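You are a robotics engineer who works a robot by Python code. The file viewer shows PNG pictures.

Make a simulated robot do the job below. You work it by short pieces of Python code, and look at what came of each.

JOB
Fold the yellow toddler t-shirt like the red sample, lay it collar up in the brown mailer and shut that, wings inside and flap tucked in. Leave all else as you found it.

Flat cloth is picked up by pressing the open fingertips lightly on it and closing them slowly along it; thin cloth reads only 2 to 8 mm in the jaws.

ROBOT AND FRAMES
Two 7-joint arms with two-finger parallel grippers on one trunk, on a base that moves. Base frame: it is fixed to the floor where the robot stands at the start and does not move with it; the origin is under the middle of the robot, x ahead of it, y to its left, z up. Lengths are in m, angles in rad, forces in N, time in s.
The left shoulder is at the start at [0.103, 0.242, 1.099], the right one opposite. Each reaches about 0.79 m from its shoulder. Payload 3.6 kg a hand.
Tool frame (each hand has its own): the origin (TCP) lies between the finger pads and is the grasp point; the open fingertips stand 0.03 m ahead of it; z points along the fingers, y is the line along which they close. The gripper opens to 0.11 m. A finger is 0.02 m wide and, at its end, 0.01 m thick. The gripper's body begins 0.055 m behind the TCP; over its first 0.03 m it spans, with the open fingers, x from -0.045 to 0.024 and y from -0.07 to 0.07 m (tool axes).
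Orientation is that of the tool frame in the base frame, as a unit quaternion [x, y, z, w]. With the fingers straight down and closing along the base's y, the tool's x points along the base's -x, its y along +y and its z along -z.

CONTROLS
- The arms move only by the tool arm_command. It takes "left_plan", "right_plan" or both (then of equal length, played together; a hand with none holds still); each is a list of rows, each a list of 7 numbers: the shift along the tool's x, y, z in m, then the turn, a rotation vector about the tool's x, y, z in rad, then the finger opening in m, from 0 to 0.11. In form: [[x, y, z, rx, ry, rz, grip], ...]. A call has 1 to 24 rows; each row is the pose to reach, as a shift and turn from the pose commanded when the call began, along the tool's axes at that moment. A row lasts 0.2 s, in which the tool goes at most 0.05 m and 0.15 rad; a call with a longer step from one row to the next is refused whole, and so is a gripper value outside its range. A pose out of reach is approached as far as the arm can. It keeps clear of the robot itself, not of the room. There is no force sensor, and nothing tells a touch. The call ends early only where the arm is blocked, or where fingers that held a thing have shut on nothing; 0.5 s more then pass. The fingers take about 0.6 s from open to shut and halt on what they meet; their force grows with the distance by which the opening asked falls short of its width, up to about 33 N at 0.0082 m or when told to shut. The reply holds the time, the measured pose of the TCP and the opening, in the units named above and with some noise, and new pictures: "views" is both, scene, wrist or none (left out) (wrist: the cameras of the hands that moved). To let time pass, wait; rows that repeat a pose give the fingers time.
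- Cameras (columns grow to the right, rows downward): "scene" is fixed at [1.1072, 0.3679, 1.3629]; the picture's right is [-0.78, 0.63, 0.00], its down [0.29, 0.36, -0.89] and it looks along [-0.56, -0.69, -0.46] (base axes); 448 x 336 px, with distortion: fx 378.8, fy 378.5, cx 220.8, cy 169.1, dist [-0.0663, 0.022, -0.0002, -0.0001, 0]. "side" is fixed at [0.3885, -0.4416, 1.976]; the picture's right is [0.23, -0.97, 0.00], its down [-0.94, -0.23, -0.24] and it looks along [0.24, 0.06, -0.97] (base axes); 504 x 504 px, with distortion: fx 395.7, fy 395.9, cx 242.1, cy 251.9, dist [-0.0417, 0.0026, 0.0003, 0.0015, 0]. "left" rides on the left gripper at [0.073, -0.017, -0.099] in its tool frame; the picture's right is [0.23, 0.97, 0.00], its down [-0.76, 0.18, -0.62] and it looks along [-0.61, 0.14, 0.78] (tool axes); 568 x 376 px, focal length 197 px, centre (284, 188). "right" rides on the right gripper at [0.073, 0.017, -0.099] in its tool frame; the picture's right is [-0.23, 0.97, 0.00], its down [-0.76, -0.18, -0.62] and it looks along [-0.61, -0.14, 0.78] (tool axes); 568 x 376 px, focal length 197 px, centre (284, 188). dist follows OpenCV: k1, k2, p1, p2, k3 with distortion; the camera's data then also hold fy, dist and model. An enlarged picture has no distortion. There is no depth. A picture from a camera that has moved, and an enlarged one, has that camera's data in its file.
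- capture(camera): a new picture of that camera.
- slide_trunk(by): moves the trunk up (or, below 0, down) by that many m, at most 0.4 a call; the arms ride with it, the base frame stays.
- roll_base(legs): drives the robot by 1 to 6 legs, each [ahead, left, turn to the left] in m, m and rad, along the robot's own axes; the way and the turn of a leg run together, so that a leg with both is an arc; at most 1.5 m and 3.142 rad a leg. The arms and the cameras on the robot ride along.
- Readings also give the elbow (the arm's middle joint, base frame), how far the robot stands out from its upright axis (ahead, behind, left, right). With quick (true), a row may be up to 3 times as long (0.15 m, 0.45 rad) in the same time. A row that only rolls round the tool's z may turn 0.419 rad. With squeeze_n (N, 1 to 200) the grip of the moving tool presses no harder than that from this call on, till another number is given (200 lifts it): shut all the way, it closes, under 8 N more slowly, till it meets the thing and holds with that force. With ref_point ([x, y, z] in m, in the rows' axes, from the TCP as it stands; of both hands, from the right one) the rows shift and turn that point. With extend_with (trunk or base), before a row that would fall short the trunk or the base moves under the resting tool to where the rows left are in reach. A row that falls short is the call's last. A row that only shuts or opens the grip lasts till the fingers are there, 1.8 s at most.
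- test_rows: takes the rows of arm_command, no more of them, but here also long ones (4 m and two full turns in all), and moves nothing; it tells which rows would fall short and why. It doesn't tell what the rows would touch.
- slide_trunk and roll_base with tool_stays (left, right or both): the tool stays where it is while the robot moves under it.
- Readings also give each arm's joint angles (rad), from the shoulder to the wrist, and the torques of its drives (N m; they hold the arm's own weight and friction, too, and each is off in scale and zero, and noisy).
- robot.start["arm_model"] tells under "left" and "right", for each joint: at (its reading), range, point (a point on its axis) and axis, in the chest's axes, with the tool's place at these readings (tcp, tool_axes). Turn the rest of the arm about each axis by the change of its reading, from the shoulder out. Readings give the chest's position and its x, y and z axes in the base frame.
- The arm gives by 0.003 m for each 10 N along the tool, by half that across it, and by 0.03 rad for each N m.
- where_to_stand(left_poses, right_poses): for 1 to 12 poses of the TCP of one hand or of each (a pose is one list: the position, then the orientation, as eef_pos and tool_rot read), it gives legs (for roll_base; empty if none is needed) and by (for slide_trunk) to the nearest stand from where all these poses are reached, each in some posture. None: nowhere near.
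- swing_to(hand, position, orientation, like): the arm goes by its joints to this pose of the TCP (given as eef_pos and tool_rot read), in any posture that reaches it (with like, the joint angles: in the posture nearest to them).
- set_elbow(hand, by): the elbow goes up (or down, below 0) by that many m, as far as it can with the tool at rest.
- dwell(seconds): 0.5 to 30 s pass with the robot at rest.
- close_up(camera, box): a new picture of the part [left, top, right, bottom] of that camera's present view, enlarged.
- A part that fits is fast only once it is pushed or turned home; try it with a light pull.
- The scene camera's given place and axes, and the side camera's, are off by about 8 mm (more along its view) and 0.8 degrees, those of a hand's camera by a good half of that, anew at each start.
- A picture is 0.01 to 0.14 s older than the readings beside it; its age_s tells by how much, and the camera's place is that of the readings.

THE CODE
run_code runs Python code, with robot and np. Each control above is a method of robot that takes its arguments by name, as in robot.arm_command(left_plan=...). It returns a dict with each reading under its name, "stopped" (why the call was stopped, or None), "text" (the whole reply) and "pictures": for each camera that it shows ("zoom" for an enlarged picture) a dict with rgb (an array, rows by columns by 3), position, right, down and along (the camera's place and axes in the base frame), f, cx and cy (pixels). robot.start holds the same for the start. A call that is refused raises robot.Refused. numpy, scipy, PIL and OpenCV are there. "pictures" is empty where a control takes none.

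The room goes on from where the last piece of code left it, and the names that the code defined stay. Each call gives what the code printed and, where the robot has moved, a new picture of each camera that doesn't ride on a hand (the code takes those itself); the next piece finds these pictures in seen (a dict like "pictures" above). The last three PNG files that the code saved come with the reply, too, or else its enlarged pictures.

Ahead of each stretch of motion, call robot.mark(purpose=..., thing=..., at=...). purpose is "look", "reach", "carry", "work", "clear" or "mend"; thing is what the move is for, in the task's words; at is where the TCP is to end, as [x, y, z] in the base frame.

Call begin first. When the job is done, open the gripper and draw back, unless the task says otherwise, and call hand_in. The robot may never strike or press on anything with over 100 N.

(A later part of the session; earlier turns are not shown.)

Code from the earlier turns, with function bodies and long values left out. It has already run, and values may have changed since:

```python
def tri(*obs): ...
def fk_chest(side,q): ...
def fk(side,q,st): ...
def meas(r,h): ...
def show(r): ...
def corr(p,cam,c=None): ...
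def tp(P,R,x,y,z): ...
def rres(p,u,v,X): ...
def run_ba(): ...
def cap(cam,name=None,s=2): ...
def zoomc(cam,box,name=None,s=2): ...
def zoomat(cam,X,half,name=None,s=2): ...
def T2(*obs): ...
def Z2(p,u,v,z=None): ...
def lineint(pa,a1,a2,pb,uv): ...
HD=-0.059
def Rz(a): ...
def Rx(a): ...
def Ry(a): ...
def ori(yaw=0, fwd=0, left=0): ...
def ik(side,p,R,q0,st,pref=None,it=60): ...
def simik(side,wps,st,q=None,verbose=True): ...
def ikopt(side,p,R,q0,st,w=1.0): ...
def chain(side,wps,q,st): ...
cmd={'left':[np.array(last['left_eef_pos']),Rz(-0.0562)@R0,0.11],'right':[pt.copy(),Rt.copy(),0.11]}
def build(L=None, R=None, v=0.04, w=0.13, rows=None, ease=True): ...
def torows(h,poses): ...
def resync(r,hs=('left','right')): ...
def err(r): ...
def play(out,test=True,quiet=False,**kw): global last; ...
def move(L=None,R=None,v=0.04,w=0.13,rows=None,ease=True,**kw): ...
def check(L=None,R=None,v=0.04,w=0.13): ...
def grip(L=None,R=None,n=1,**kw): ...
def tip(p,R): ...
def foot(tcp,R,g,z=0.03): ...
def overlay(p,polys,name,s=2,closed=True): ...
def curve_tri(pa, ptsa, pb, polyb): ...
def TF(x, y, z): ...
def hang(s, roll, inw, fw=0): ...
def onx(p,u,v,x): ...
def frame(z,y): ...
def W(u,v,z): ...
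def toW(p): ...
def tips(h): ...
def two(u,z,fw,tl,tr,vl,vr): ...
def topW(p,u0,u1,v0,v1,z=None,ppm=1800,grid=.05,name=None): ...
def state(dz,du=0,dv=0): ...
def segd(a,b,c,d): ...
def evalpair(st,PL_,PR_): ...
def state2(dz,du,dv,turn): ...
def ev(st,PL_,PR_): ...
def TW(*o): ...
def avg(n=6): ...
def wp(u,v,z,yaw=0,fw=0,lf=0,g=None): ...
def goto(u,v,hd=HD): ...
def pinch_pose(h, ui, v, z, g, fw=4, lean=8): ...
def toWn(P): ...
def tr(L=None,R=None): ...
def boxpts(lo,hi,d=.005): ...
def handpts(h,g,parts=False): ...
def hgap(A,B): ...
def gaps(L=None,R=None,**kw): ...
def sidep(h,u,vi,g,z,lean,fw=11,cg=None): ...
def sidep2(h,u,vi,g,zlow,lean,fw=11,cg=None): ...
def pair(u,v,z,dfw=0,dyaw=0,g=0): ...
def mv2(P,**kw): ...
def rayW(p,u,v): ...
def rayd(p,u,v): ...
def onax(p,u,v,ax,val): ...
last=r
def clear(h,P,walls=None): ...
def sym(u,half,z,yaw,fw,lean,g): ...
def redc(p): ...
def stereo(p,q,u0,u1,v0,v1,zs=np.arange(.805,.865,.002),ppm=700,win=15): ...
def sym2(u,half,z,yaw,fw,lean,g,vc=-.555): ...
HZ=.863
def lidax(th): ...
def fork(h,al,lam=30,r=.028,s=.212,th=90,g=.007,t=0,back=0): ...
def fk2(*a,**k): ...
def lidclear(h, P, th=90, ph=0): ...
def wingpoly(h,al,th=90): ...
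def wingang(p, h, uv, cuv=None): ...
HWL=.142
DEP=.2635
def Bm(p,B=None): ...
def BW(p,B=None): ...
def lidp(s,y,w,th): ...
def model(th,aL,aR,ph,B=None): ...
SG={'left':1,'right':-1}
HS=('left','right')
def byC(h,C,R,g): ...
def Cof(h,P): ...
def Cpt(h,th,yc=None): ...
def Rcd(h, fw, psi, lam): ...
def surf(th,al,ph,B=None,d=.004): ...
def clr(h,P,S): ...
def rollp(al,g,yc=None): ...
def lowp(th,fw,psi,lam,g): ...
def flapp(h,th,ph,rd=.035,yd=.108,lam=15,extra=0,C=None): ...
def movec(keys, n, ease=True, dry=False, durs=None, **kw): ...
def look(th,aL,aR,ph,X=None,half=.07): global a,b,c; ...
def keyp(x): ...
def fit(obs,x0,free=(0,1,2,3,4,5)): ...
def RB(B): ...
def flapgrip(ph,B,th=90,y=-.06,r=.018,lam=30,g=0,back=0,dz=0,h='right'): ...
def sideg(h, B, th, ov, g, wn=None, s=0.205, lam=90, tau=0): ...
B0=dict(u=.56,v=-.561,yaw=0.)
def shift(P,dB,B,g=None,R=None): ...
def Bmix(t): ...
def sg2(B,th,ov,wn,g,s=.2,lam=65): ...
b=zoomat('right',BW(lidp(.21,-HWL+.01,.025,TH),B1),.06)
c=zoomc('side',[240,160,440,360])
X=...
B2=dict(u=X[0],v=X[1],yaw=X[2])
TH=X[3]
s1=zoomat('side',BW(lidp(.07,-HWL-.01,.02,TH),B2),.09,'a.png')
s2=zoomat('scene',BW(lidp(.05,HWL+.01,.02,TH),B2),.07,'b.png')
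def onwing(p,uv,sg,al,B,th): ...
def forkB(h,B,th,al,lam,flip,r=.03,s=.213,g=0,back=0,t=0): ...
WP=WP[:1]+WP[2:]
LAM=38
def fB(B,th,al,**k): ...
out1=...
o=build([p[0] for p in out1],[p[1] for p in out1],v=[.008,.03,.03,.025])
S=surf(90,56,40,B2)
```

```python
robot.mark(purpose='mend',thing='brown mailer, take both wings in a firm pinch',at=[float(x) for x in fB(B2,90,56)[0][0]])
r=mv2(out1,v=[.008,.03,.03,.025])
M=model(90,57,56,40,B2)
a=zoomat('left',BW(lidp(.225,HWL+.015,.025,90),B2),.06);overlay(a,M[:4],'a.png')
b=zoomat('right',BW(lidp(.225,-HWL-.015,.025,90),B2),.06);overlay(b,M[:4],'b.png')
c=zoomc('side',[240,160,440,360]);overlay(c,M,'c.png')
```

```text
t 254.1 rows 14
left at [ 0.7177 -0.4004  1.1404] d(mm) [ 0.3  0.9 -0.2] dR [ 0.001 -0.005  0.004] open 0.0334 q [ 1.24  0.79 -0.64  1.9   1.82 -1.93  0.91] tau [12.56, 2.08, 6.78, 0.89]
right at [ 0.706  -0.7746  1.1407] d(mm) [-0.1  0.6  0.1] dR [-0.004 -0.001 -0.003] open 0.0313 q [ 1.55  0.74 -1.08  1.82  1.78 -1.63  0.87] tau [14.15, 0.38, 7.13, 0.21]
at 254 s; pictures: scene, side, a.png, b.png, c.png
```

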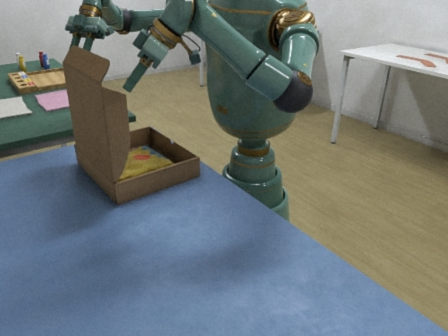

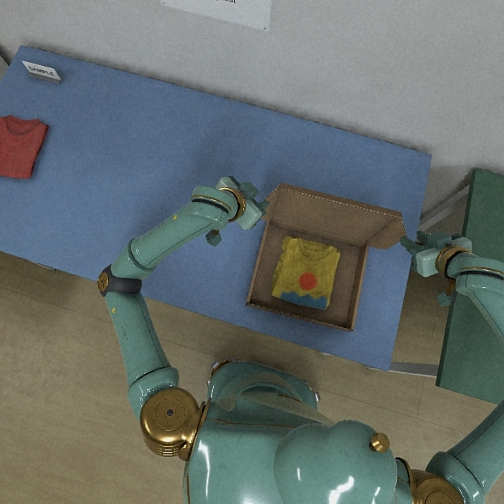

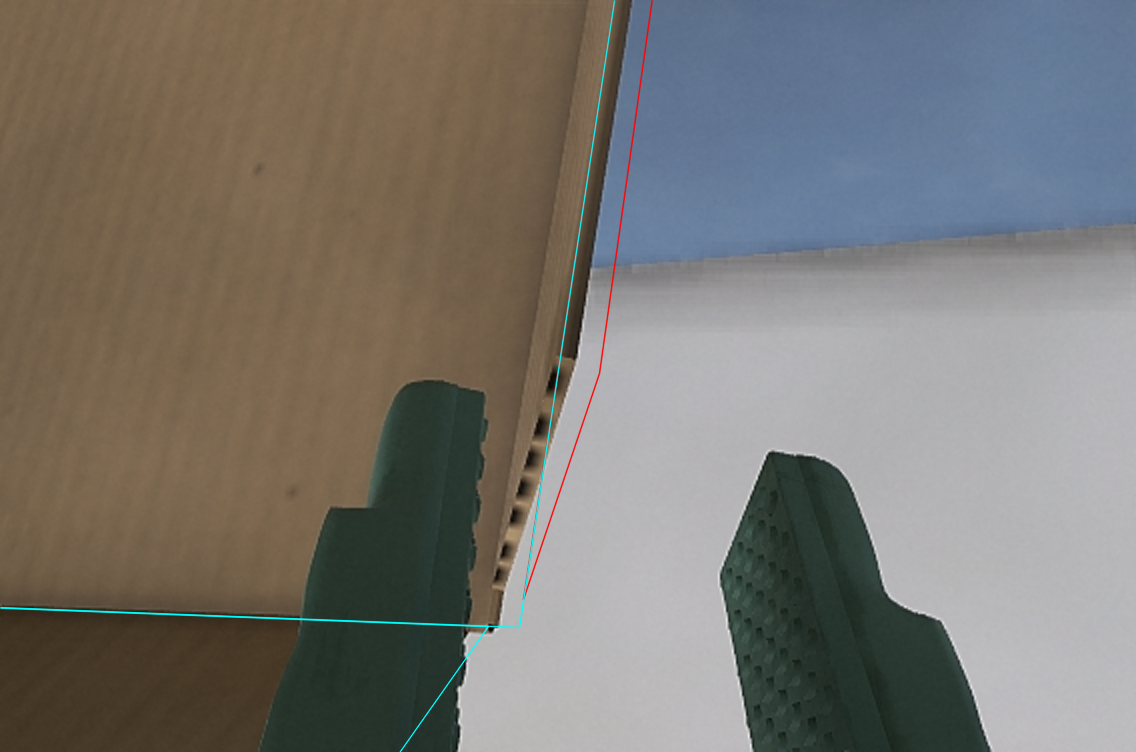

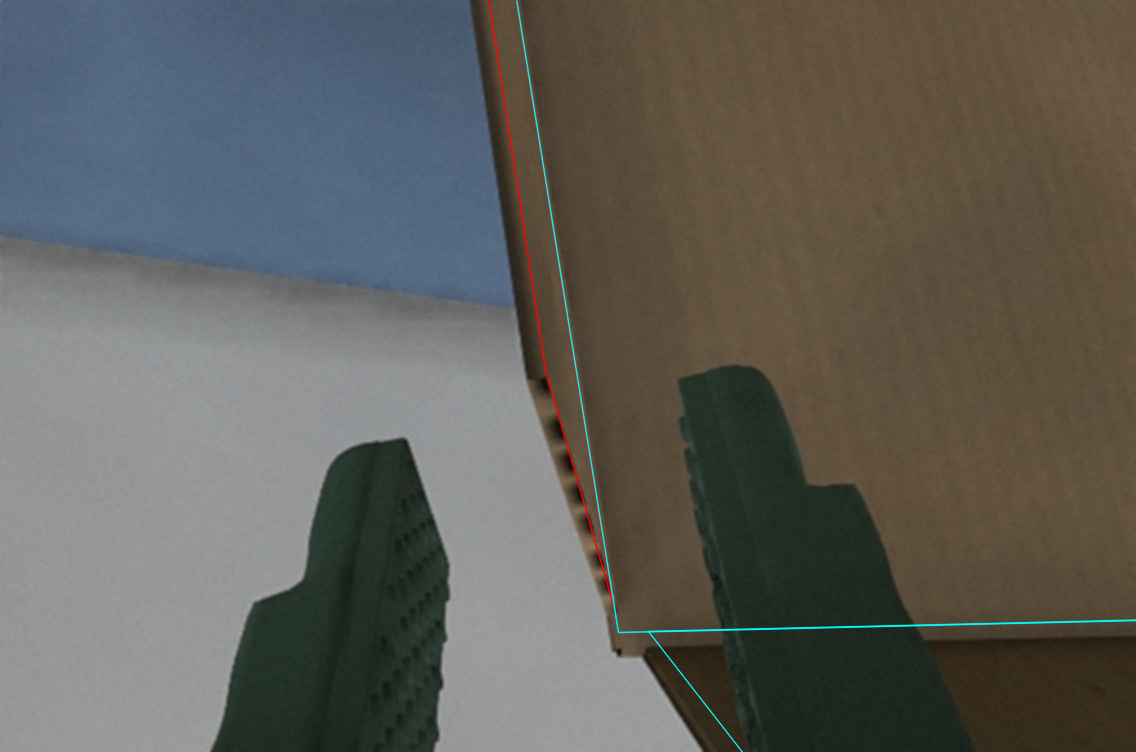

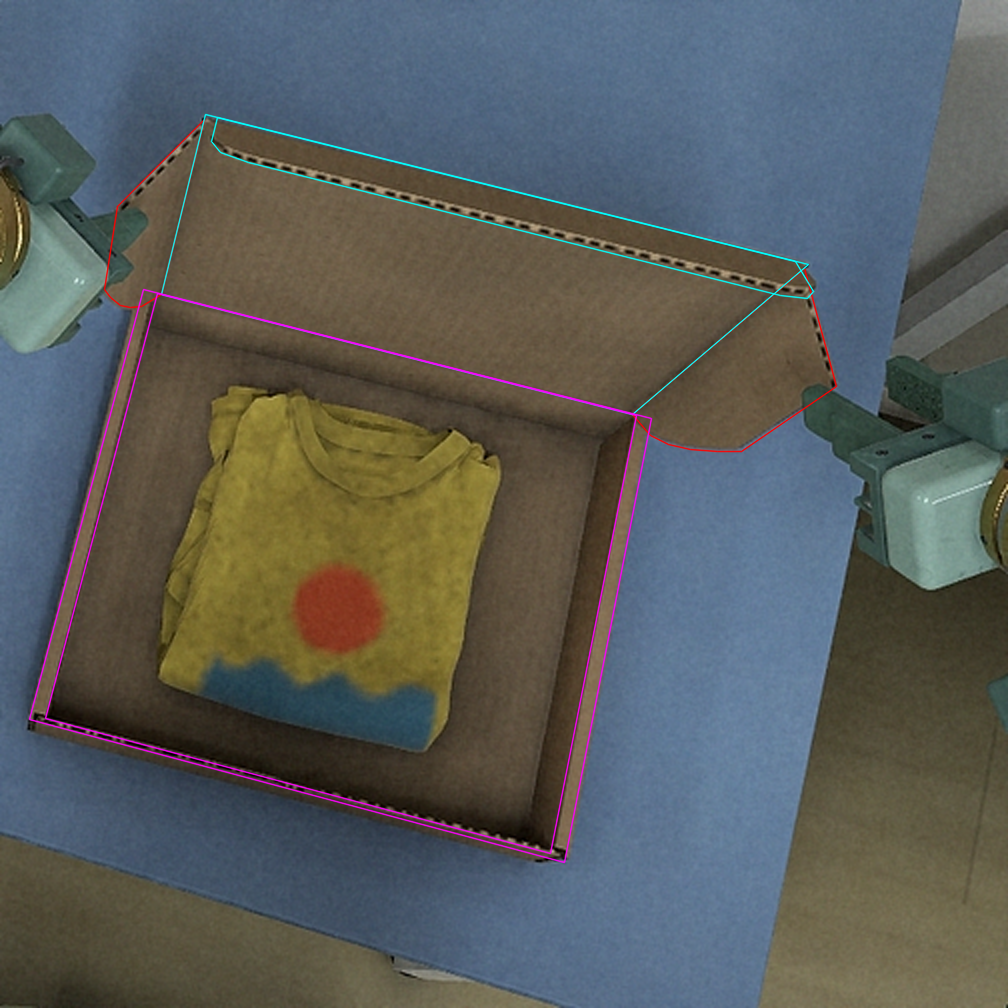

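```python
OFF={'left':np.array([-.003,-.0034,.001]),'right':np.array([0,-.001,.002])}
def fB(B,th,al,dz=0,**k):
    o_=[]
    for h in HS:
        P_=forkB(h,B,th,al,LAM,0,**k);o_.append((P_[0]+Rz(HD)@OFF[h]+[0,0,dz],P_[1],P_[2]))
    return o_
def Bl(Ba,Bb,t): return {k:Ba[k]*(1-t)+Bb[k]*t for k in Ba}
r=mv2([fB(B2,90,56,g=.026,back=.02),fB(B2,90,56,g=.013)],v=[.018,.01],quiet=True)
r=grip(L=0,R=0)
robot.mark(purpose='work',thing='brown mailer, fold the wings in and lower the lid',at=[float(x) for x in fB(B0,30,96)[0][0]])
r=mv2([fB(Bl(B2,B0,.15),90,69),fB(Bl(B2,B0,.35),89,83),fB(Bl(B2,B0,.55),86,96)],w=.11)
Bn=Bl(B2,B0,.55);M=model(86,96,96,40,Bn)
a=zoomat('left',BW(lidp(.1,HWL,.025,86),Bn),.14);overlay(a,M,'a.png')
b=zoomc('scene',[20,30,240,210]);overlay(b,M,'b.png')
c=zoomc('side',[240,160,440,360]);overlay(c,M,'c.png')
```

```text
t 255.8 rows 1
left at [ 0.7401 -0.4224  1.1   ] d(mm) [-0.1  0.9 -0.6] dR [ 0.003 -0.003 -0.   ] open 0.0023 q [ 1.17  0.7  -0.67  1.83  1.66 -1.85  0.83] tau [14.21, 2.61, 6.78, 1.11]
right at [ 0.7333 -0.7581  1.1019] d(mm) [0.2 1.  0.3] dR [0.002 0.004 0.002] open 0.0023 q [ 1.47  0.66 -1.09  1.71  1.66 -1.55  0.8 ] tau [13.88, 1.8, 6.7, 0.86]
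t 257.7 rows 7
left at [ 0.7115 -0.4679  1.0963] d(mm) [ 0.4  0.4 -0.4] dR [-0.001 -0.01  -0.004] open 0.0023 q [ 1.33  0.56 -1.    2.01  1.49 -2.29  2.01] tau [13.86, 1.0, 7.2, 0.0]
right at [ 0.7016 -0.7394  1.0975] d(mm) [-0.1  0.2 -0.2] dR [0.008 0.003 0.011] open 0.0023 q [ 1.62  0.55 -1.35  1.92  1.49 -1.98  2.  ] tau [15.12, 1.15, 7.32, -1.08]
at 258 s; pictures: scene, side, a.png, b.png, c.png
```

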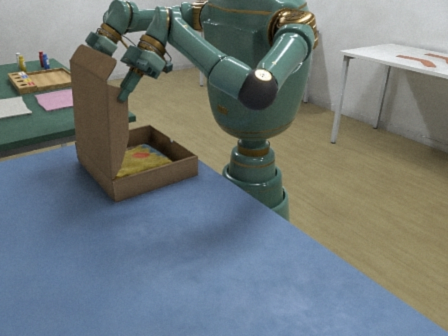

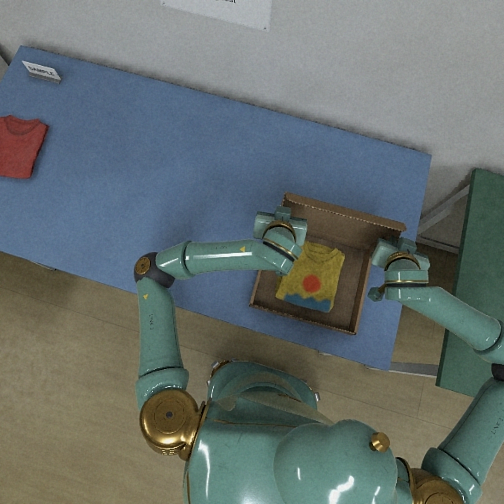

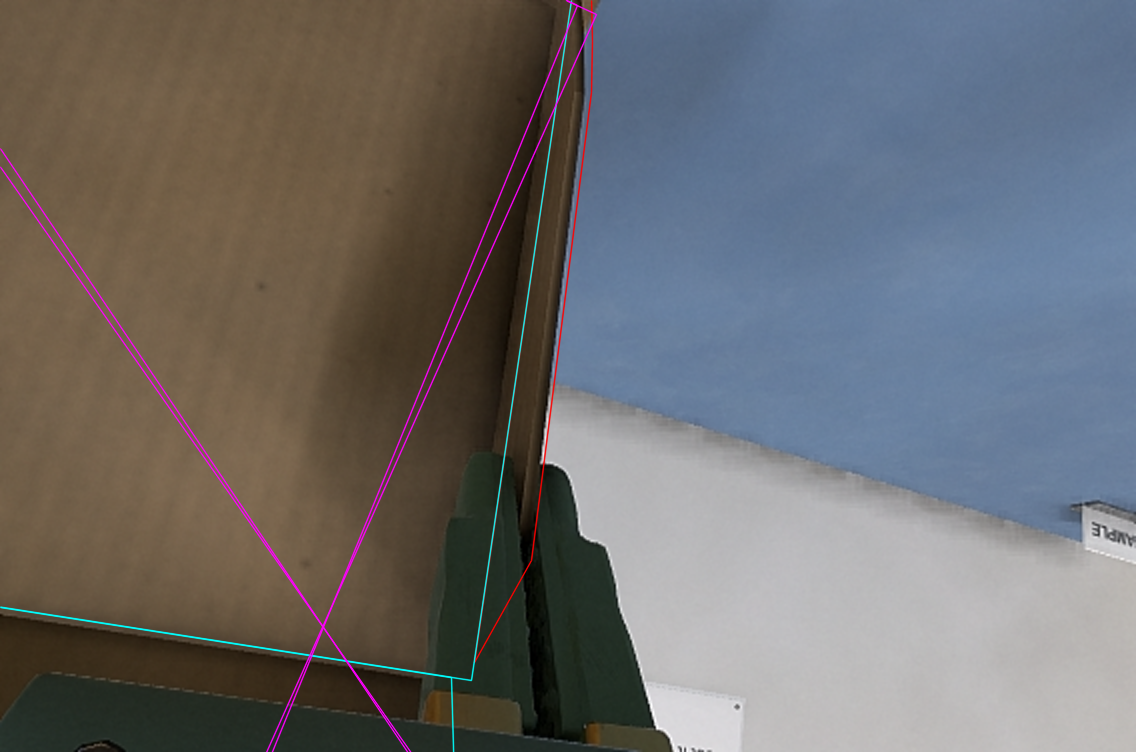

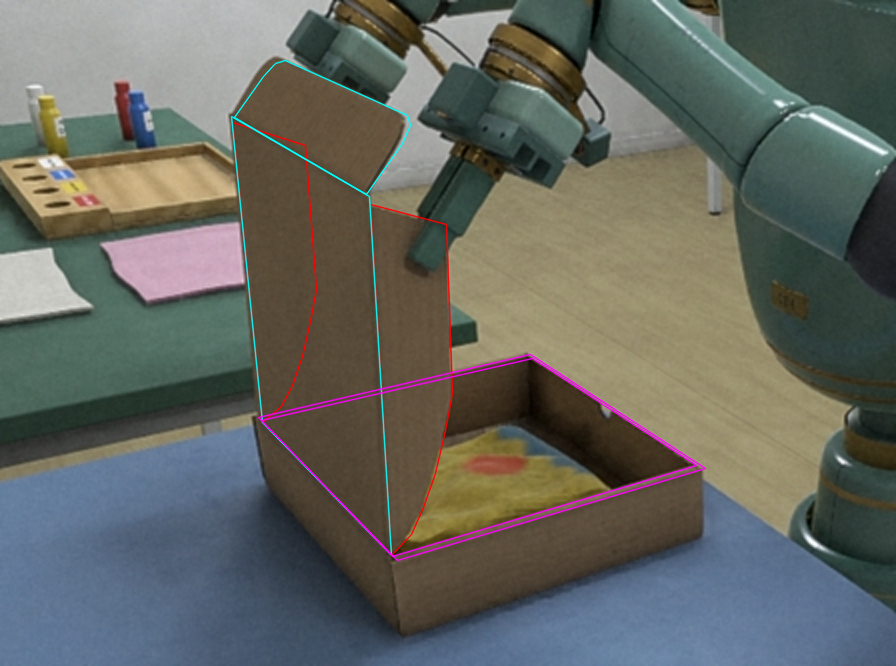

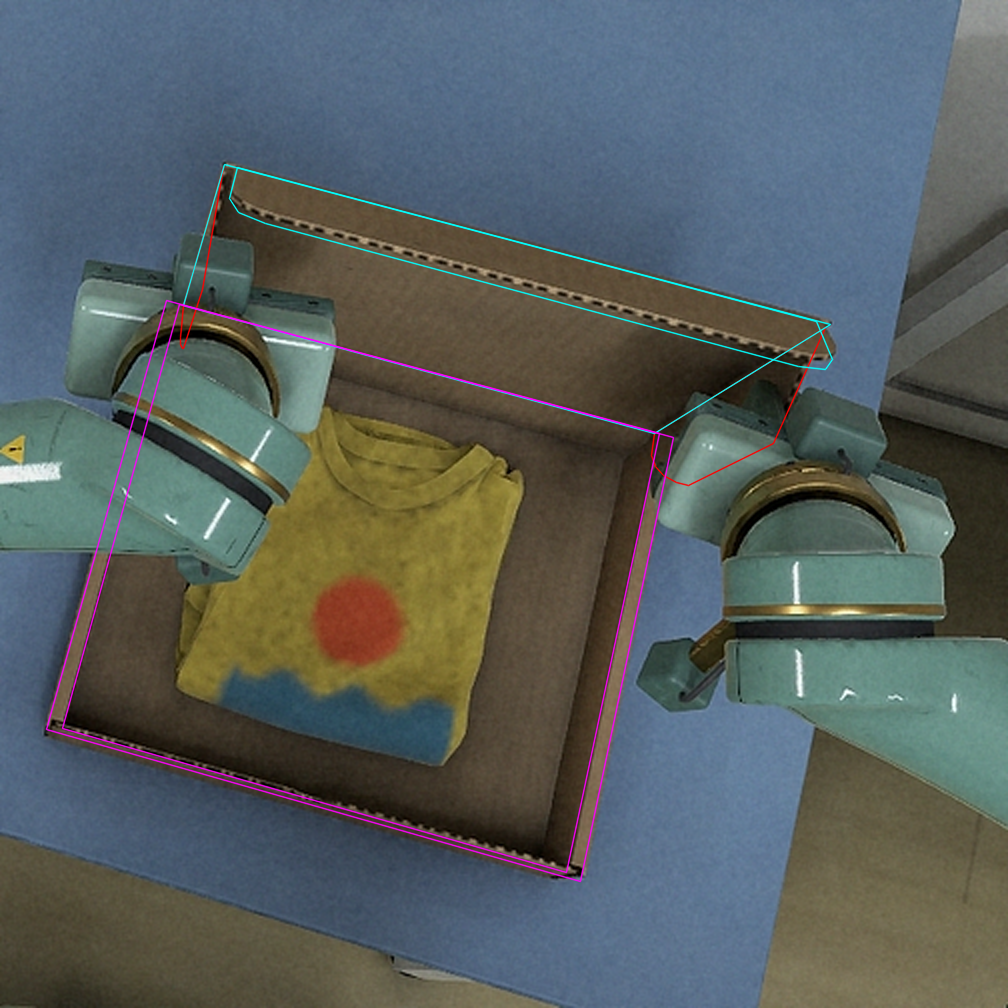

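```python
B3=dict(u=.563,v=-.561,yaw=0.)
P=[fB(Bl(Bn,B3,t),th,96,dz=-.0005) for t,th in((.3,79),(.6,72),(.85,65),(1,58),(1,50))]
P2=[fB(B3,th,96,dz=-.0005) for th in(43,36,30)]
print(tr([p[0] for p in P+P2],[p[1] for p in P+P2]))
r=mv2(P,v=.022,w=.1)
M=model(50,96,96,35,B3)
a=zoomat('scene',BW(lidp(.04,HWL,.02,50),B3),.07,'a.png')
b=zoomc('scene',[50,30,290,210]);overlay(b,M,'b.png')
c=zoomc('side',[230,200,450,420]);overlay(c,M,'c.png')
```

```text
every row is in reach
t 260.0 rows 8
left at [ 0.587  -0.4714  1.0143] d(mm) [0.1 0.9 0.5] dR [-0.002  0.001 -0.005] open 0.0023 q [ 0.99  0.69 -1.56  2.47  0.33 -2.3   2.39] tau [7.53, -0.43, 4.69, 3.64]
right at [ 0.5735 -0.7431  1.0147] d(mm) [-0.4  0.4 -0.1] dR [0.002 0.008 0.004] open 0.0023 q [ 1.18  0.64 -1.72  2.44  0.49 -2.38  2.57] tau [10.06, 0.27, 5.08, 3.06]
at 260 s; pictures: scene, side, a.png, b.png, c.png
```

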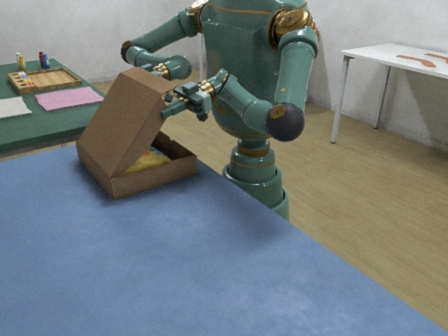

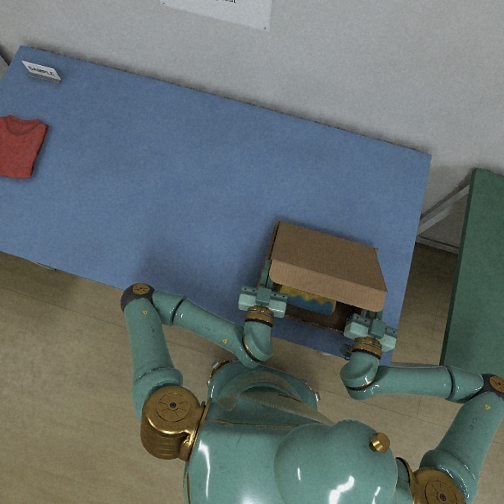

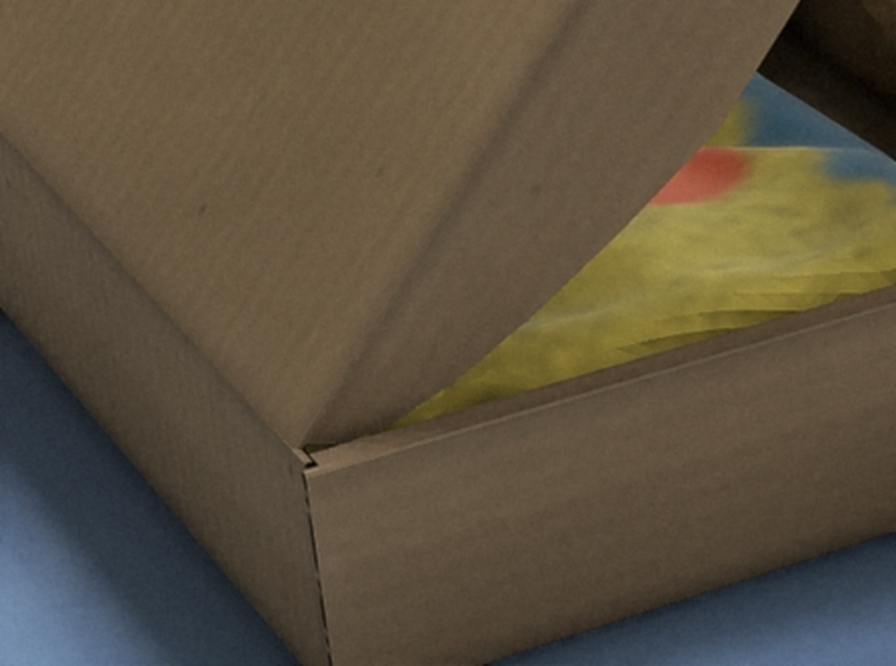

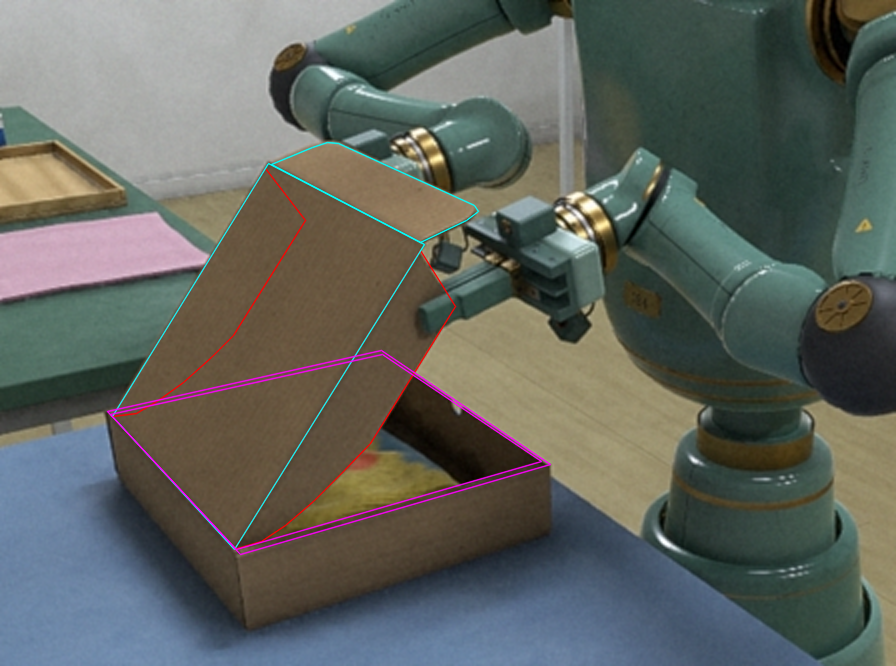

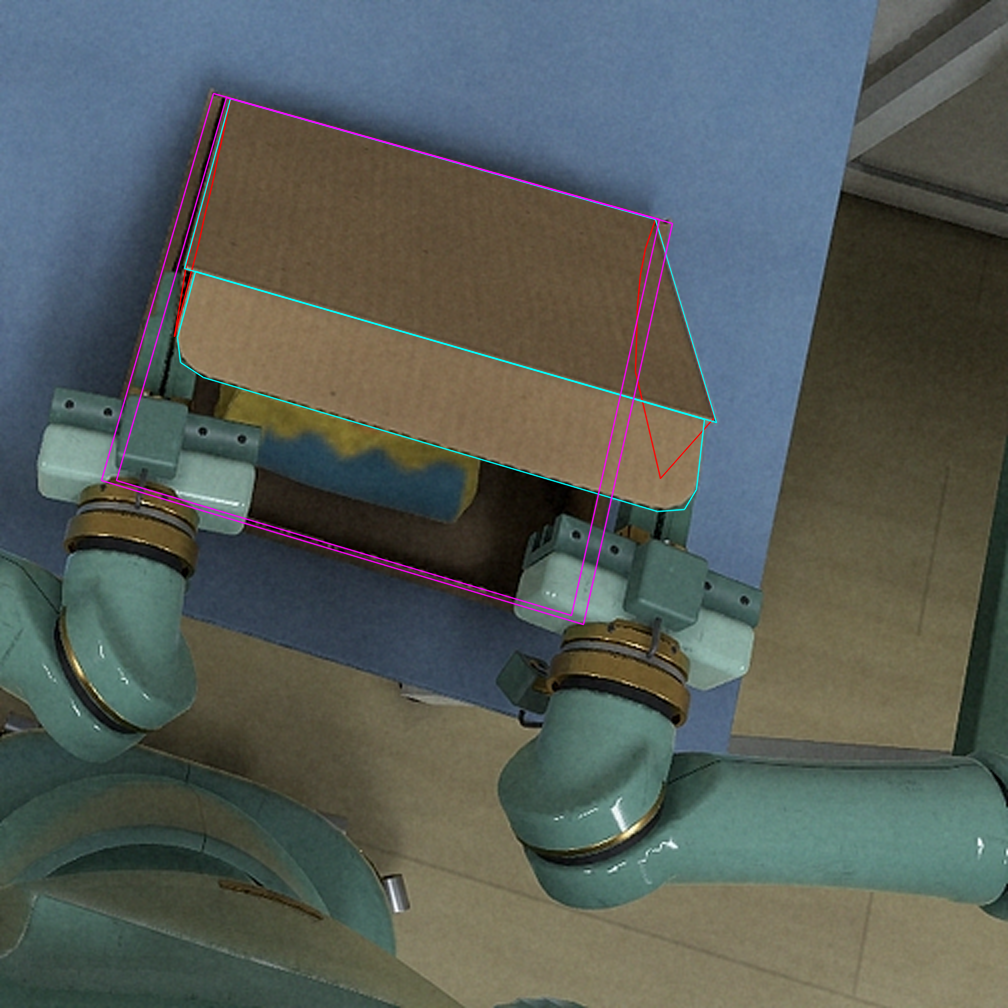

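```python
P2=[fB(B3,th,al,dz=-.0005) for th,al in((43,96),(36,95),(29,94))]
r=mv2(P2,v=.018,w=.09)
M=model(29,94,94,35,B3)
a=zoomat('scene',BW(lidp(.08,HWL,.02,29),B3),.09,'a.png')
b=zoomc('scene',[50,50,290,230]);overlay(b,M,'b.png')
c=zoomc('side',[230,200,450,420]);overlay(c,M,'c.png')
```

```text
t 261.4 rows 5
left at [ 0.5452 -0.4678  0.936 ] d(mm) [-0.5  0.4  0.1] dR [-0.001 -0.002 -0.004] open 0.0023 q [ 0.81  0.65 -1.87  2.13 -0.38 -2.26  2.63] tau [5.86, -0.21, 3.58, 5.04]
right at [ 0.5319 -0.7429  0.9365] d(mm) [-0.6 -0.2 -0.4] dR [0.004 0.001 0.003] open 0.0023 q [ 0.83  0.62 -1.87  2.12 -0.37 -2.24  2.62] tau [7.5, -0.18, 4.05, 5.68]
at 262 s; pictures: scene, side, a.png, b.png, c.png
```

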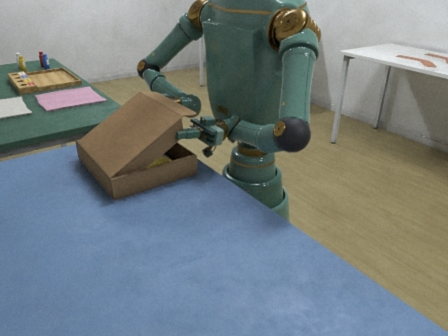

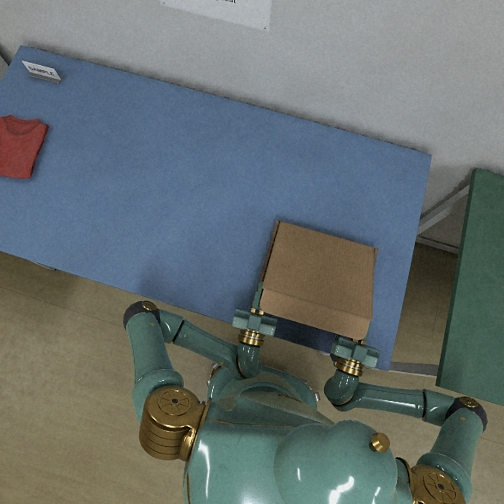

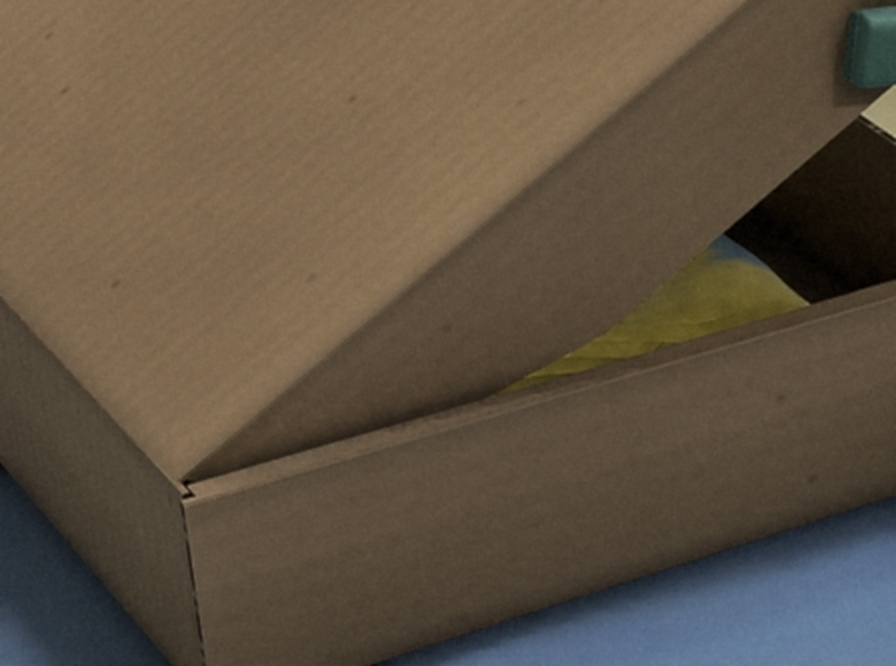

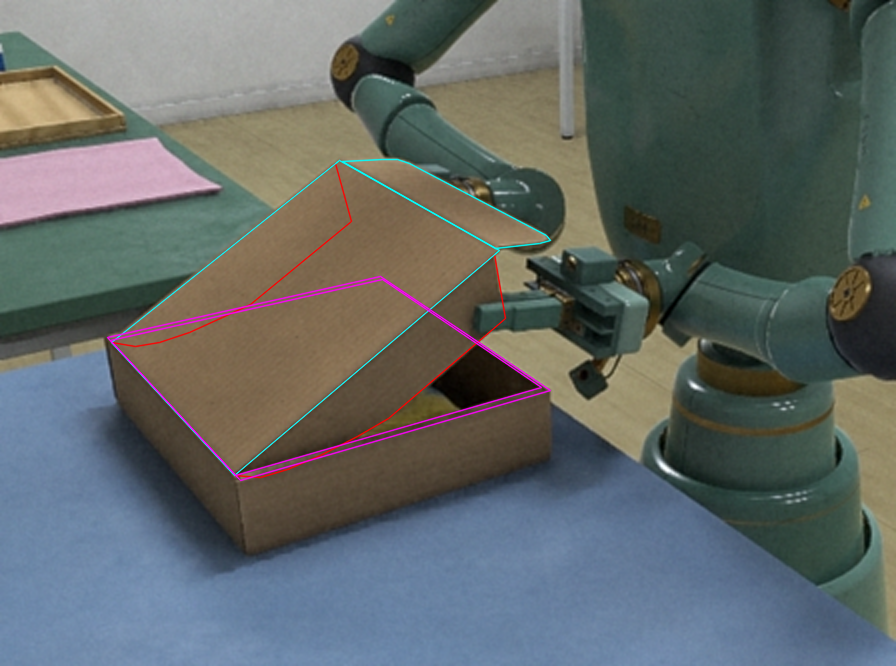

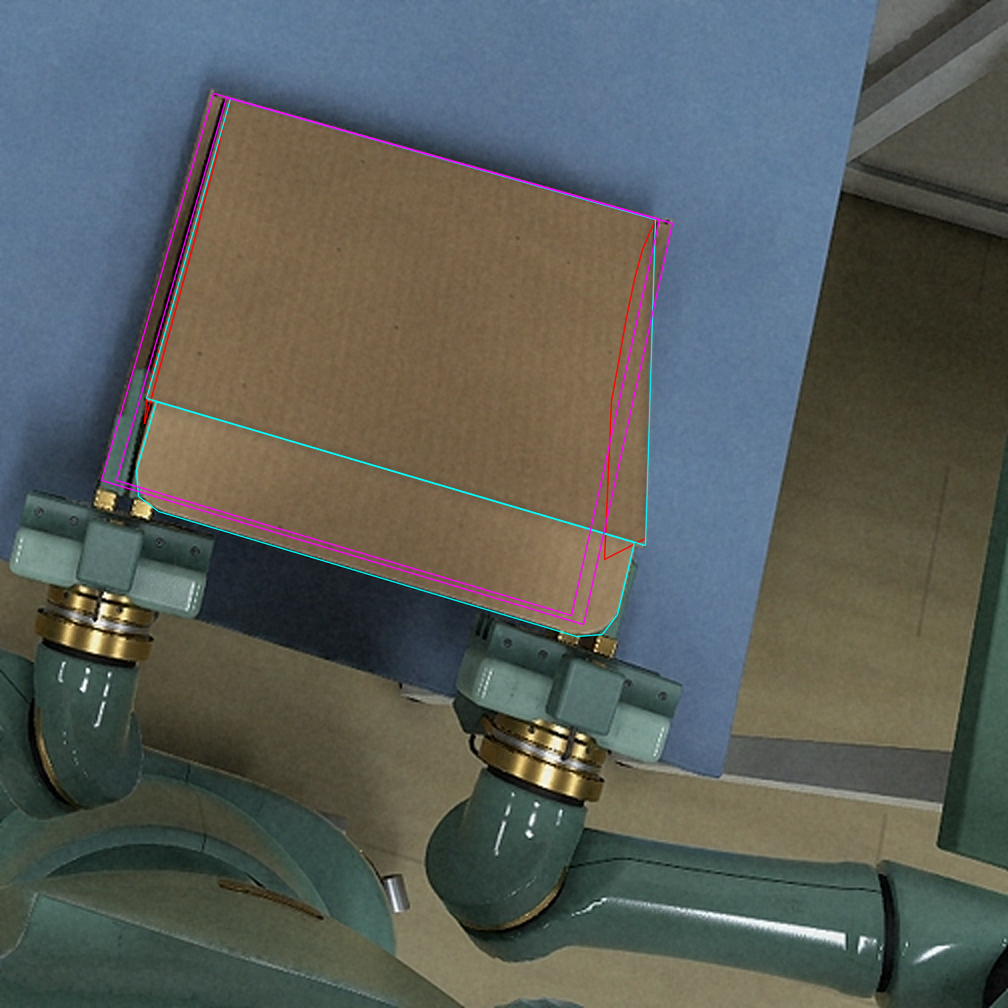

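```python
b=zoomat('right',BW(lidp(.1,-HWL,.04,29),B3),.09,'b.png')
a=zoomat('left',BW(lidp(.1,HWL,.04,29),B3),.09,'a.png')
def strad(B,th,un,zn,y=-.01,g=.11,lift=0,lam=0,h='right'):
    # near fingertip's pad edge at (un from the hinge, zn); far fingertip's pad edge on the lid (lift above it)
    t=np.radians(th);f=lambda fw:(zn+g*np.sin(fw))-(HZ+(.0015+lift)/np.cos(t)-(un+g*np.cos(fw))*np.tan(t))
    from scipy.optimize import brentq
    fw=brentq(f,-.9,.9);R=RB(B)@Rz(-HD)@ori(-90*SG[h],np.degrees(fw),-lam*SG[h])
    N=BW([un,y,zn],B);return (N+R@np.array([0,SG[h]*g/2,-.03]),R,g),round(np.degrees(fw),1)
def shW(P,d,R=None,g=None): return (P[0]+Rz(HD)@np.array(d),P[1] if R is None else R,P[2] if g is None else g)
F0=fB(B3,29,94,dz=-.0005,g=.022)[1];F1=fB(B3,29,94,dz=.001,g=.022,back=.04)[1]
S0,fw0=strad(B3,29,-.298,.964);print(fw0)
Rw=[F1,wp(.335,-.755,.955,8,80,5,.03),wp(.33,-.745,1.025,40,48,8,.06),wp(.322,-.66,1.04,72,18,8,.095),shW(S0,[0,0,.035]),S0]
print(tr(None,[F0]+Rw))
sv=list(cmd['right']);cmd['right']=list(F0);o=build(None,Rw,v=[.014,.025,.035,.035,.03,.012]);cmd['right']=sv
S=surf(29,90,35,B3)
for y in o['right']: print(clr('right',y,S),round(hgap(cmd['left'],y),3),'low %.3f'%(y[0]+handpts('right',y[2])@y[1].T)[:,2].min())
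simik('right',Rw,last)
```

```text
2.6
right hand would fall short: row 4, 5, 6, 7 (row 4: joint 4 at its end (1 is at the shoulder); short by 0.086 m and 0.75 rad; another posture of the arm reaches the last pose; with extend_with the robot looks for a place from which the rows are in reach)
{'near-wing': 13, 'far-wing': 7} 0.124 low 0.816
{'near-wing': 13, 'far-wing': 8} 0.124 low 0.814
{'near-wing': 15, 'far-wing': 10} 0.125 low 0.814
{'far-wing': 12} 0.126 low 0.815
{'near-wing': 6} 0.144 low 0.831
{'near-wing': 15} 0.175 low 0.853
{} 0.193 low 0.875
{} 0.197 low 0.897
{} 0.202 low 0.926
{} 0.209 low 0.957
{} 0.216 low 0.989
{} 0.221 low 1.002
{} 0.218 low 1.006
{} 0.206 low 1.011
{} 0.191 low 1.015
{} 0.175 low 1.019
{} 0.16 low 1.022
{} 0.143 low 1.023
{} 0.114 low 1.016
{} 0.088 low 1.006
{} 0.078 low 0.999
{'near-flap': 16} 0.073 low 0.989
{'near-flap': 14, 'far-lid': 16} 0.069 low 0.980
{'near-flap': 14, 'far-lid': 9} 0.066 low 0.971
{'near-flap': 15, 'far-lid': 2} 0.065 low 0.964
right [ 0.493 -0.739  0.932] q [ 0.74  0.62 -1.9   2.15 -0.42 -2.33  2.62] err 0.000 elbow [ 0.34 -1.    0.98]
right [ 0.502 -0.797  0.96 ] q [ 1.04  0.93 -2.02  2.49 -0.18 -2.04  2.38] err 0.006 elbow [ 0.34 -1.08  1.07]
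right [ 0.505 -0.789  1.045] q [ 1.94  0.88 -1.95  2.49  1.18 -1.55  1.54] err 0.099 elbow [ 0.4  -1.07  1.24]
right [ 0.515 -0.705  1.068] q [ 2.09  0.64 -1.78  2.38  1.91 -1.51  0.93] err 0.091 elbow [ 0.44 -1.01  1.3 ]
right [ 0.526 -0.612  1.031] q [ 1.97  0.23 -1.78  1.95  2.2  -1.61  0.57] err 0.000 elbow [ 0.5  -0.89  1.28]
right [ 0.526 -0.612  0.996] q [ 1.9   0.22 -1.82  1.95  2.1  -1.57  0.58] err 0.000 elbow [ 0.5  -0.89  1.26]
at 262 s; pictures: scene, side, b.png, a.png
```

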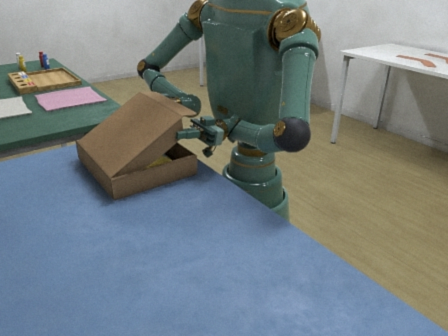

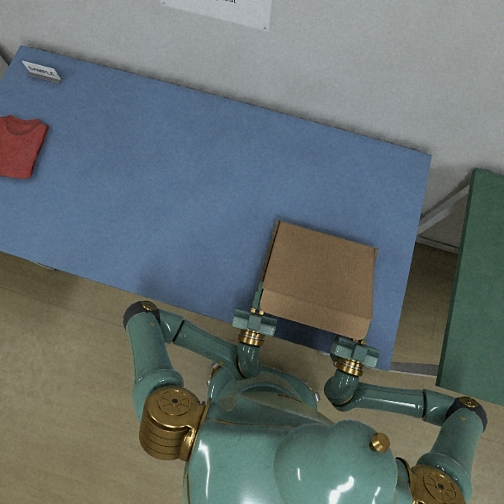

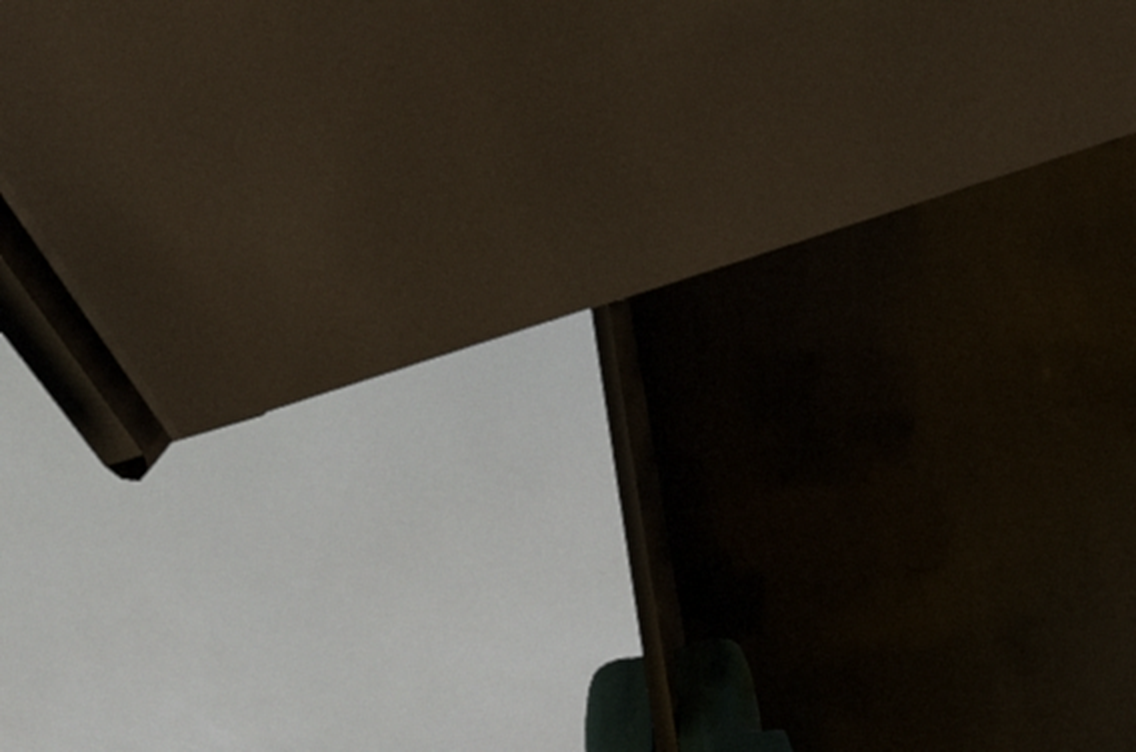

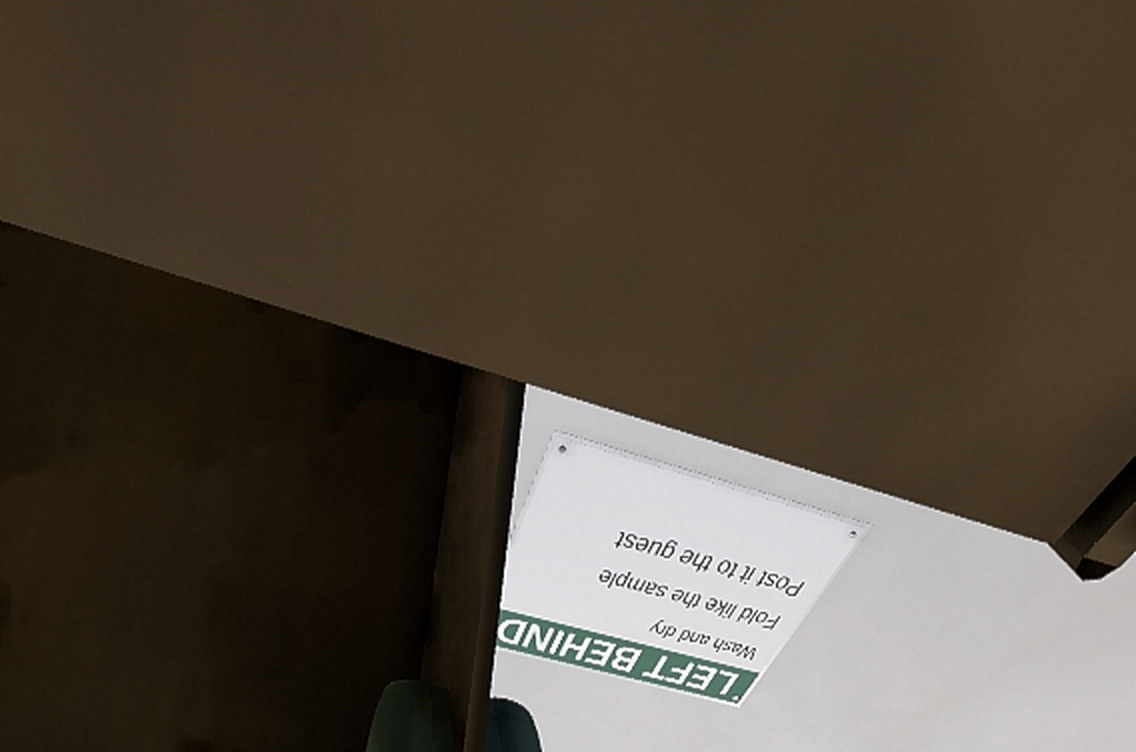

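```python
Rw=[F1,wp(.345,-.76,.94,3,92,3,.026),wp(.405,-.795,.955,10,72,4,.04),wp(.435,-.785,1.0,35,42,6,.06),wp(.40,-.69,1.035,68,16,8,.09),wp(.338,-.60,1.02,86,4,3,.108),shW(S0,[0,0,.022]),S0]
VV=[.014,.022,.035,.04,.04,.035,.022,.01]
print(tr(None,[F0]+Rw))
sv=list(cmd['right']);cmd['right']=list(F0);o=build(None,Rw,v=VV,w=.14);cmd['right']=sv
for y in o['right']: print(clr('right',y,S),round(hgap(cmd['left'],y),3),'low %.3f'%(y[0]+handpts('right',y[2])@y[1].T)[:,2].min(),end=' | ')
print();simik('right',Rw,last)
```

```text
every row is in reach
{'near-wing': 13, 'far-wing': 8} 0.124 low 0.816 | {'near-wing': 13, 'far-wing': 7} 0.124 low 0.815 | {'near-wing': 15, 'far-wing': 9} 0.125 low 0.814 | {'far-wing': 12} 0.125 low 0.814 | {'near-wing': 14, 'far-wing': 14} 0.13 low 0.816 | {'near-wing': 4} 0.148 low 0.821 | {} 0.172 low 0.828 | {} 0.194 low 0.835 | {} 0.214 low 0.853 | {} 0.231 low 0.876 | {} 0.239 low 0.899 | {} 0.244 low 0.924 | {} 0.251 low 0.950 | {} 0.256 low 0.970 | {} 0.26 low 0.979 | {} 0.262 low 0.988 | {} 0.258 low 0.998 | {} 0.247 low 1.007 | {} 0.225 low 1.015 | {} 0.202 low 1.021 | {} 0.178 low 1.022 | {} 0.147 low 1.020 | {} 0.12 low 1.018 | {} 0.105 low 1.014 | {} 0.088 low 1.003 | {'near-flap': 15} 0.075 low 0.991 | {'near-flap': 14} 0.07 low 0.982 | {'near-flap': 14, 'far-lid': 11} 0.067 low 0.974 | {'near-flap': 14, 'far-lid': 6} 0.066 low 0.968 | {'near-flap': 15, 'far-lid': 2} 0.065 low 0.964 | 
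right [ 0.493 -0.739  0.932] q [ 0.74  0.62 -1.9   2.15 -0.42 -2.33  2.62] err 0.000 elbow [ 0.34 -1.    0.98]
right [ 0.511 -0.802  0.939] q [ 0.96  0.88 -2.04  2.3  -0.39 -2.1   2.58] err 0.000 elbow [ 0.34 -1.06  1.04]
right [ 0.571 -0.841  0.964] q [ 1.37  1.07 -2.05  2.44  0.04 -1.64  2.23] err 0.000 elbow [ 0.34 -1.1   1.13]
right [ 0.61  -0.835  1.022] q [ 1.97  1.03 -2.04  2.35  1.1  -1.28  1.32] err 0.000 elbow [ 0.36 -1.1   1.24]
right [ 0.592 -0.74   1.064] q [ 2.16  0.68 -1.96  2.11  1.95 -1.32  0.59] err 0.000 elbow [ 0.42 -1.02  1.31]
right [ 0.542 -0.644  1.05 ] q [ 2.13  0.33 -1.9   2.    2.21 -1.42  0.46] err 0.000 elbow [ 0.47 -0.93  1.32]
right [ 0.526 -0.612  1.018] q [ 2.08  0.19 -1.92  1.95  2.19 -1.41  0.48] err 0.000 elbow [ 0.49 -0.88  1.31]
right [ 0.526 -0.612  0.996] q [ 2.03  0.18 -1.95  1.95  2.12 -1.39  0.49] err 0.000 elbow [ 0.5  -0.88  1.29]
at 262 s; pictures: scene, side
```

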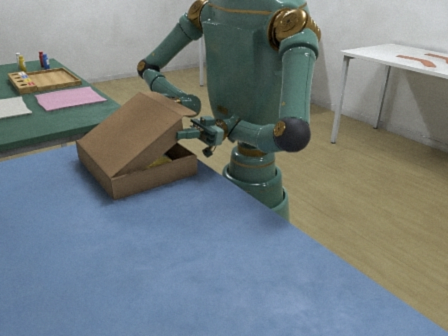

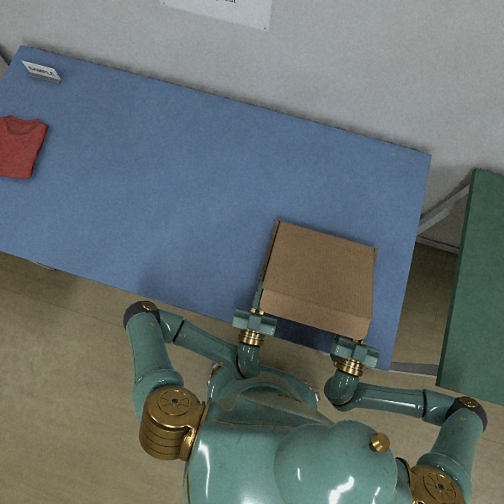

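```python
robot.mark(purpose='reach',thing='brown mailer, top of the lid and the flap',at=[float(x) for x in S0[0]])
r=move(R=[F0],rows=3,ease=False)
M=model(29,94,88,35,B3)
b=zoomat('right',BW(lidp(.2,-HWL,.04,29),B3),.06);overlay(b,M[:2],'b.png')
```

```text
t 263.3 rows 3
left at [ 0.5452 -0.468   0.9362] d(mm) [-0.5  0.2  0.3] dR [ 0.002  0.001 -0.006] open 0.0023 q [ 0.81  0.65 -1.87  2.14 -0.38 -2.26  2.63] tau [6.68, 0.69, 4.02, 4.44]
right at [ 0.5326 -0.7424  0.9365] d(mm) [ 0.1  0.3 -0.4] dR [-0.002 -0.003  0.002] open 0.0221 q [ 0.83  0.62 -1.87  2.11 -0.37 -2.24  2.62] tau [7.43, 0.98, 3.72, 4.77]
at 263 s; pictures: scene, side, b.png
```

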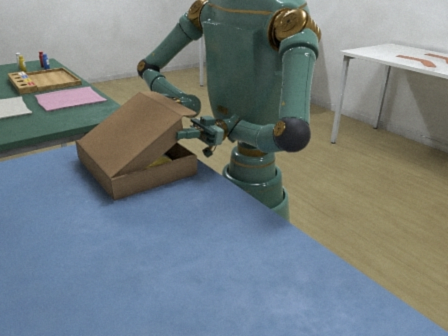

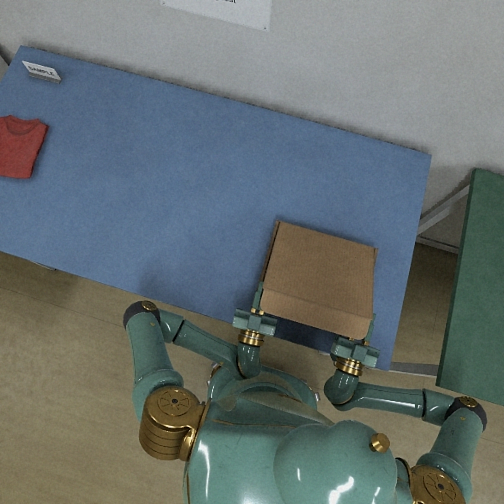

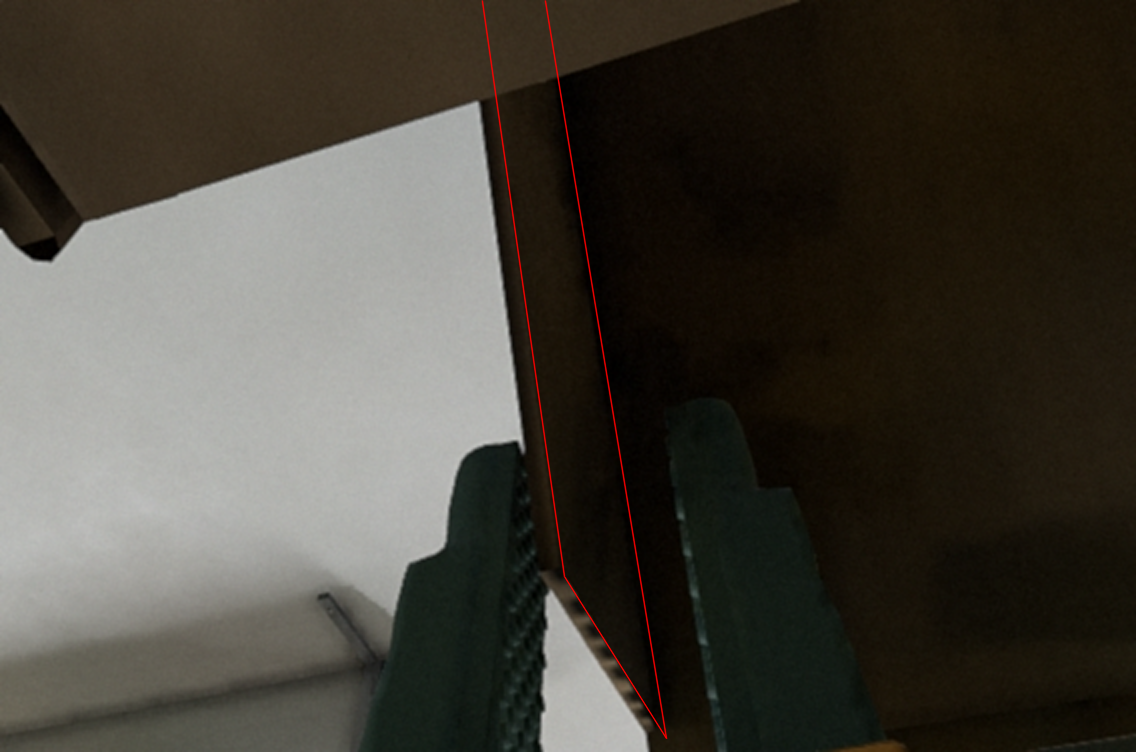

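```python
r=grip(R=.034)
b=zoomat('right',BW(lidp(.2,-HWL,.04,29),B3),.06);overlay(b,M[:2],'b.png')
```

```text
t 263.9 rows 1
left at [ 0.5452 -0.468   0.9362] d(mm) [-0.5  0.2  0.3] dR [ 0.002  0.001 -0.006] open 0.0023 q [ 0.81  0.65 -1.87  2.14 -0.38 -2.26  2.63] tau [6.41, 1.18, 4.0, 4.57]
right at [ 0.532  -0.742   0.9372] d(mm) [-0.5  0.7  0.3] dR [-0.003 -0.003  0.004] open 0.034 q [ 0.83  0.62 -1.87  2.12 -0.37 -2.24  2.61] tau [7.31, 0.76, 3.54, 4.55]
at 264 s; pictures: scene, side, b.png
```

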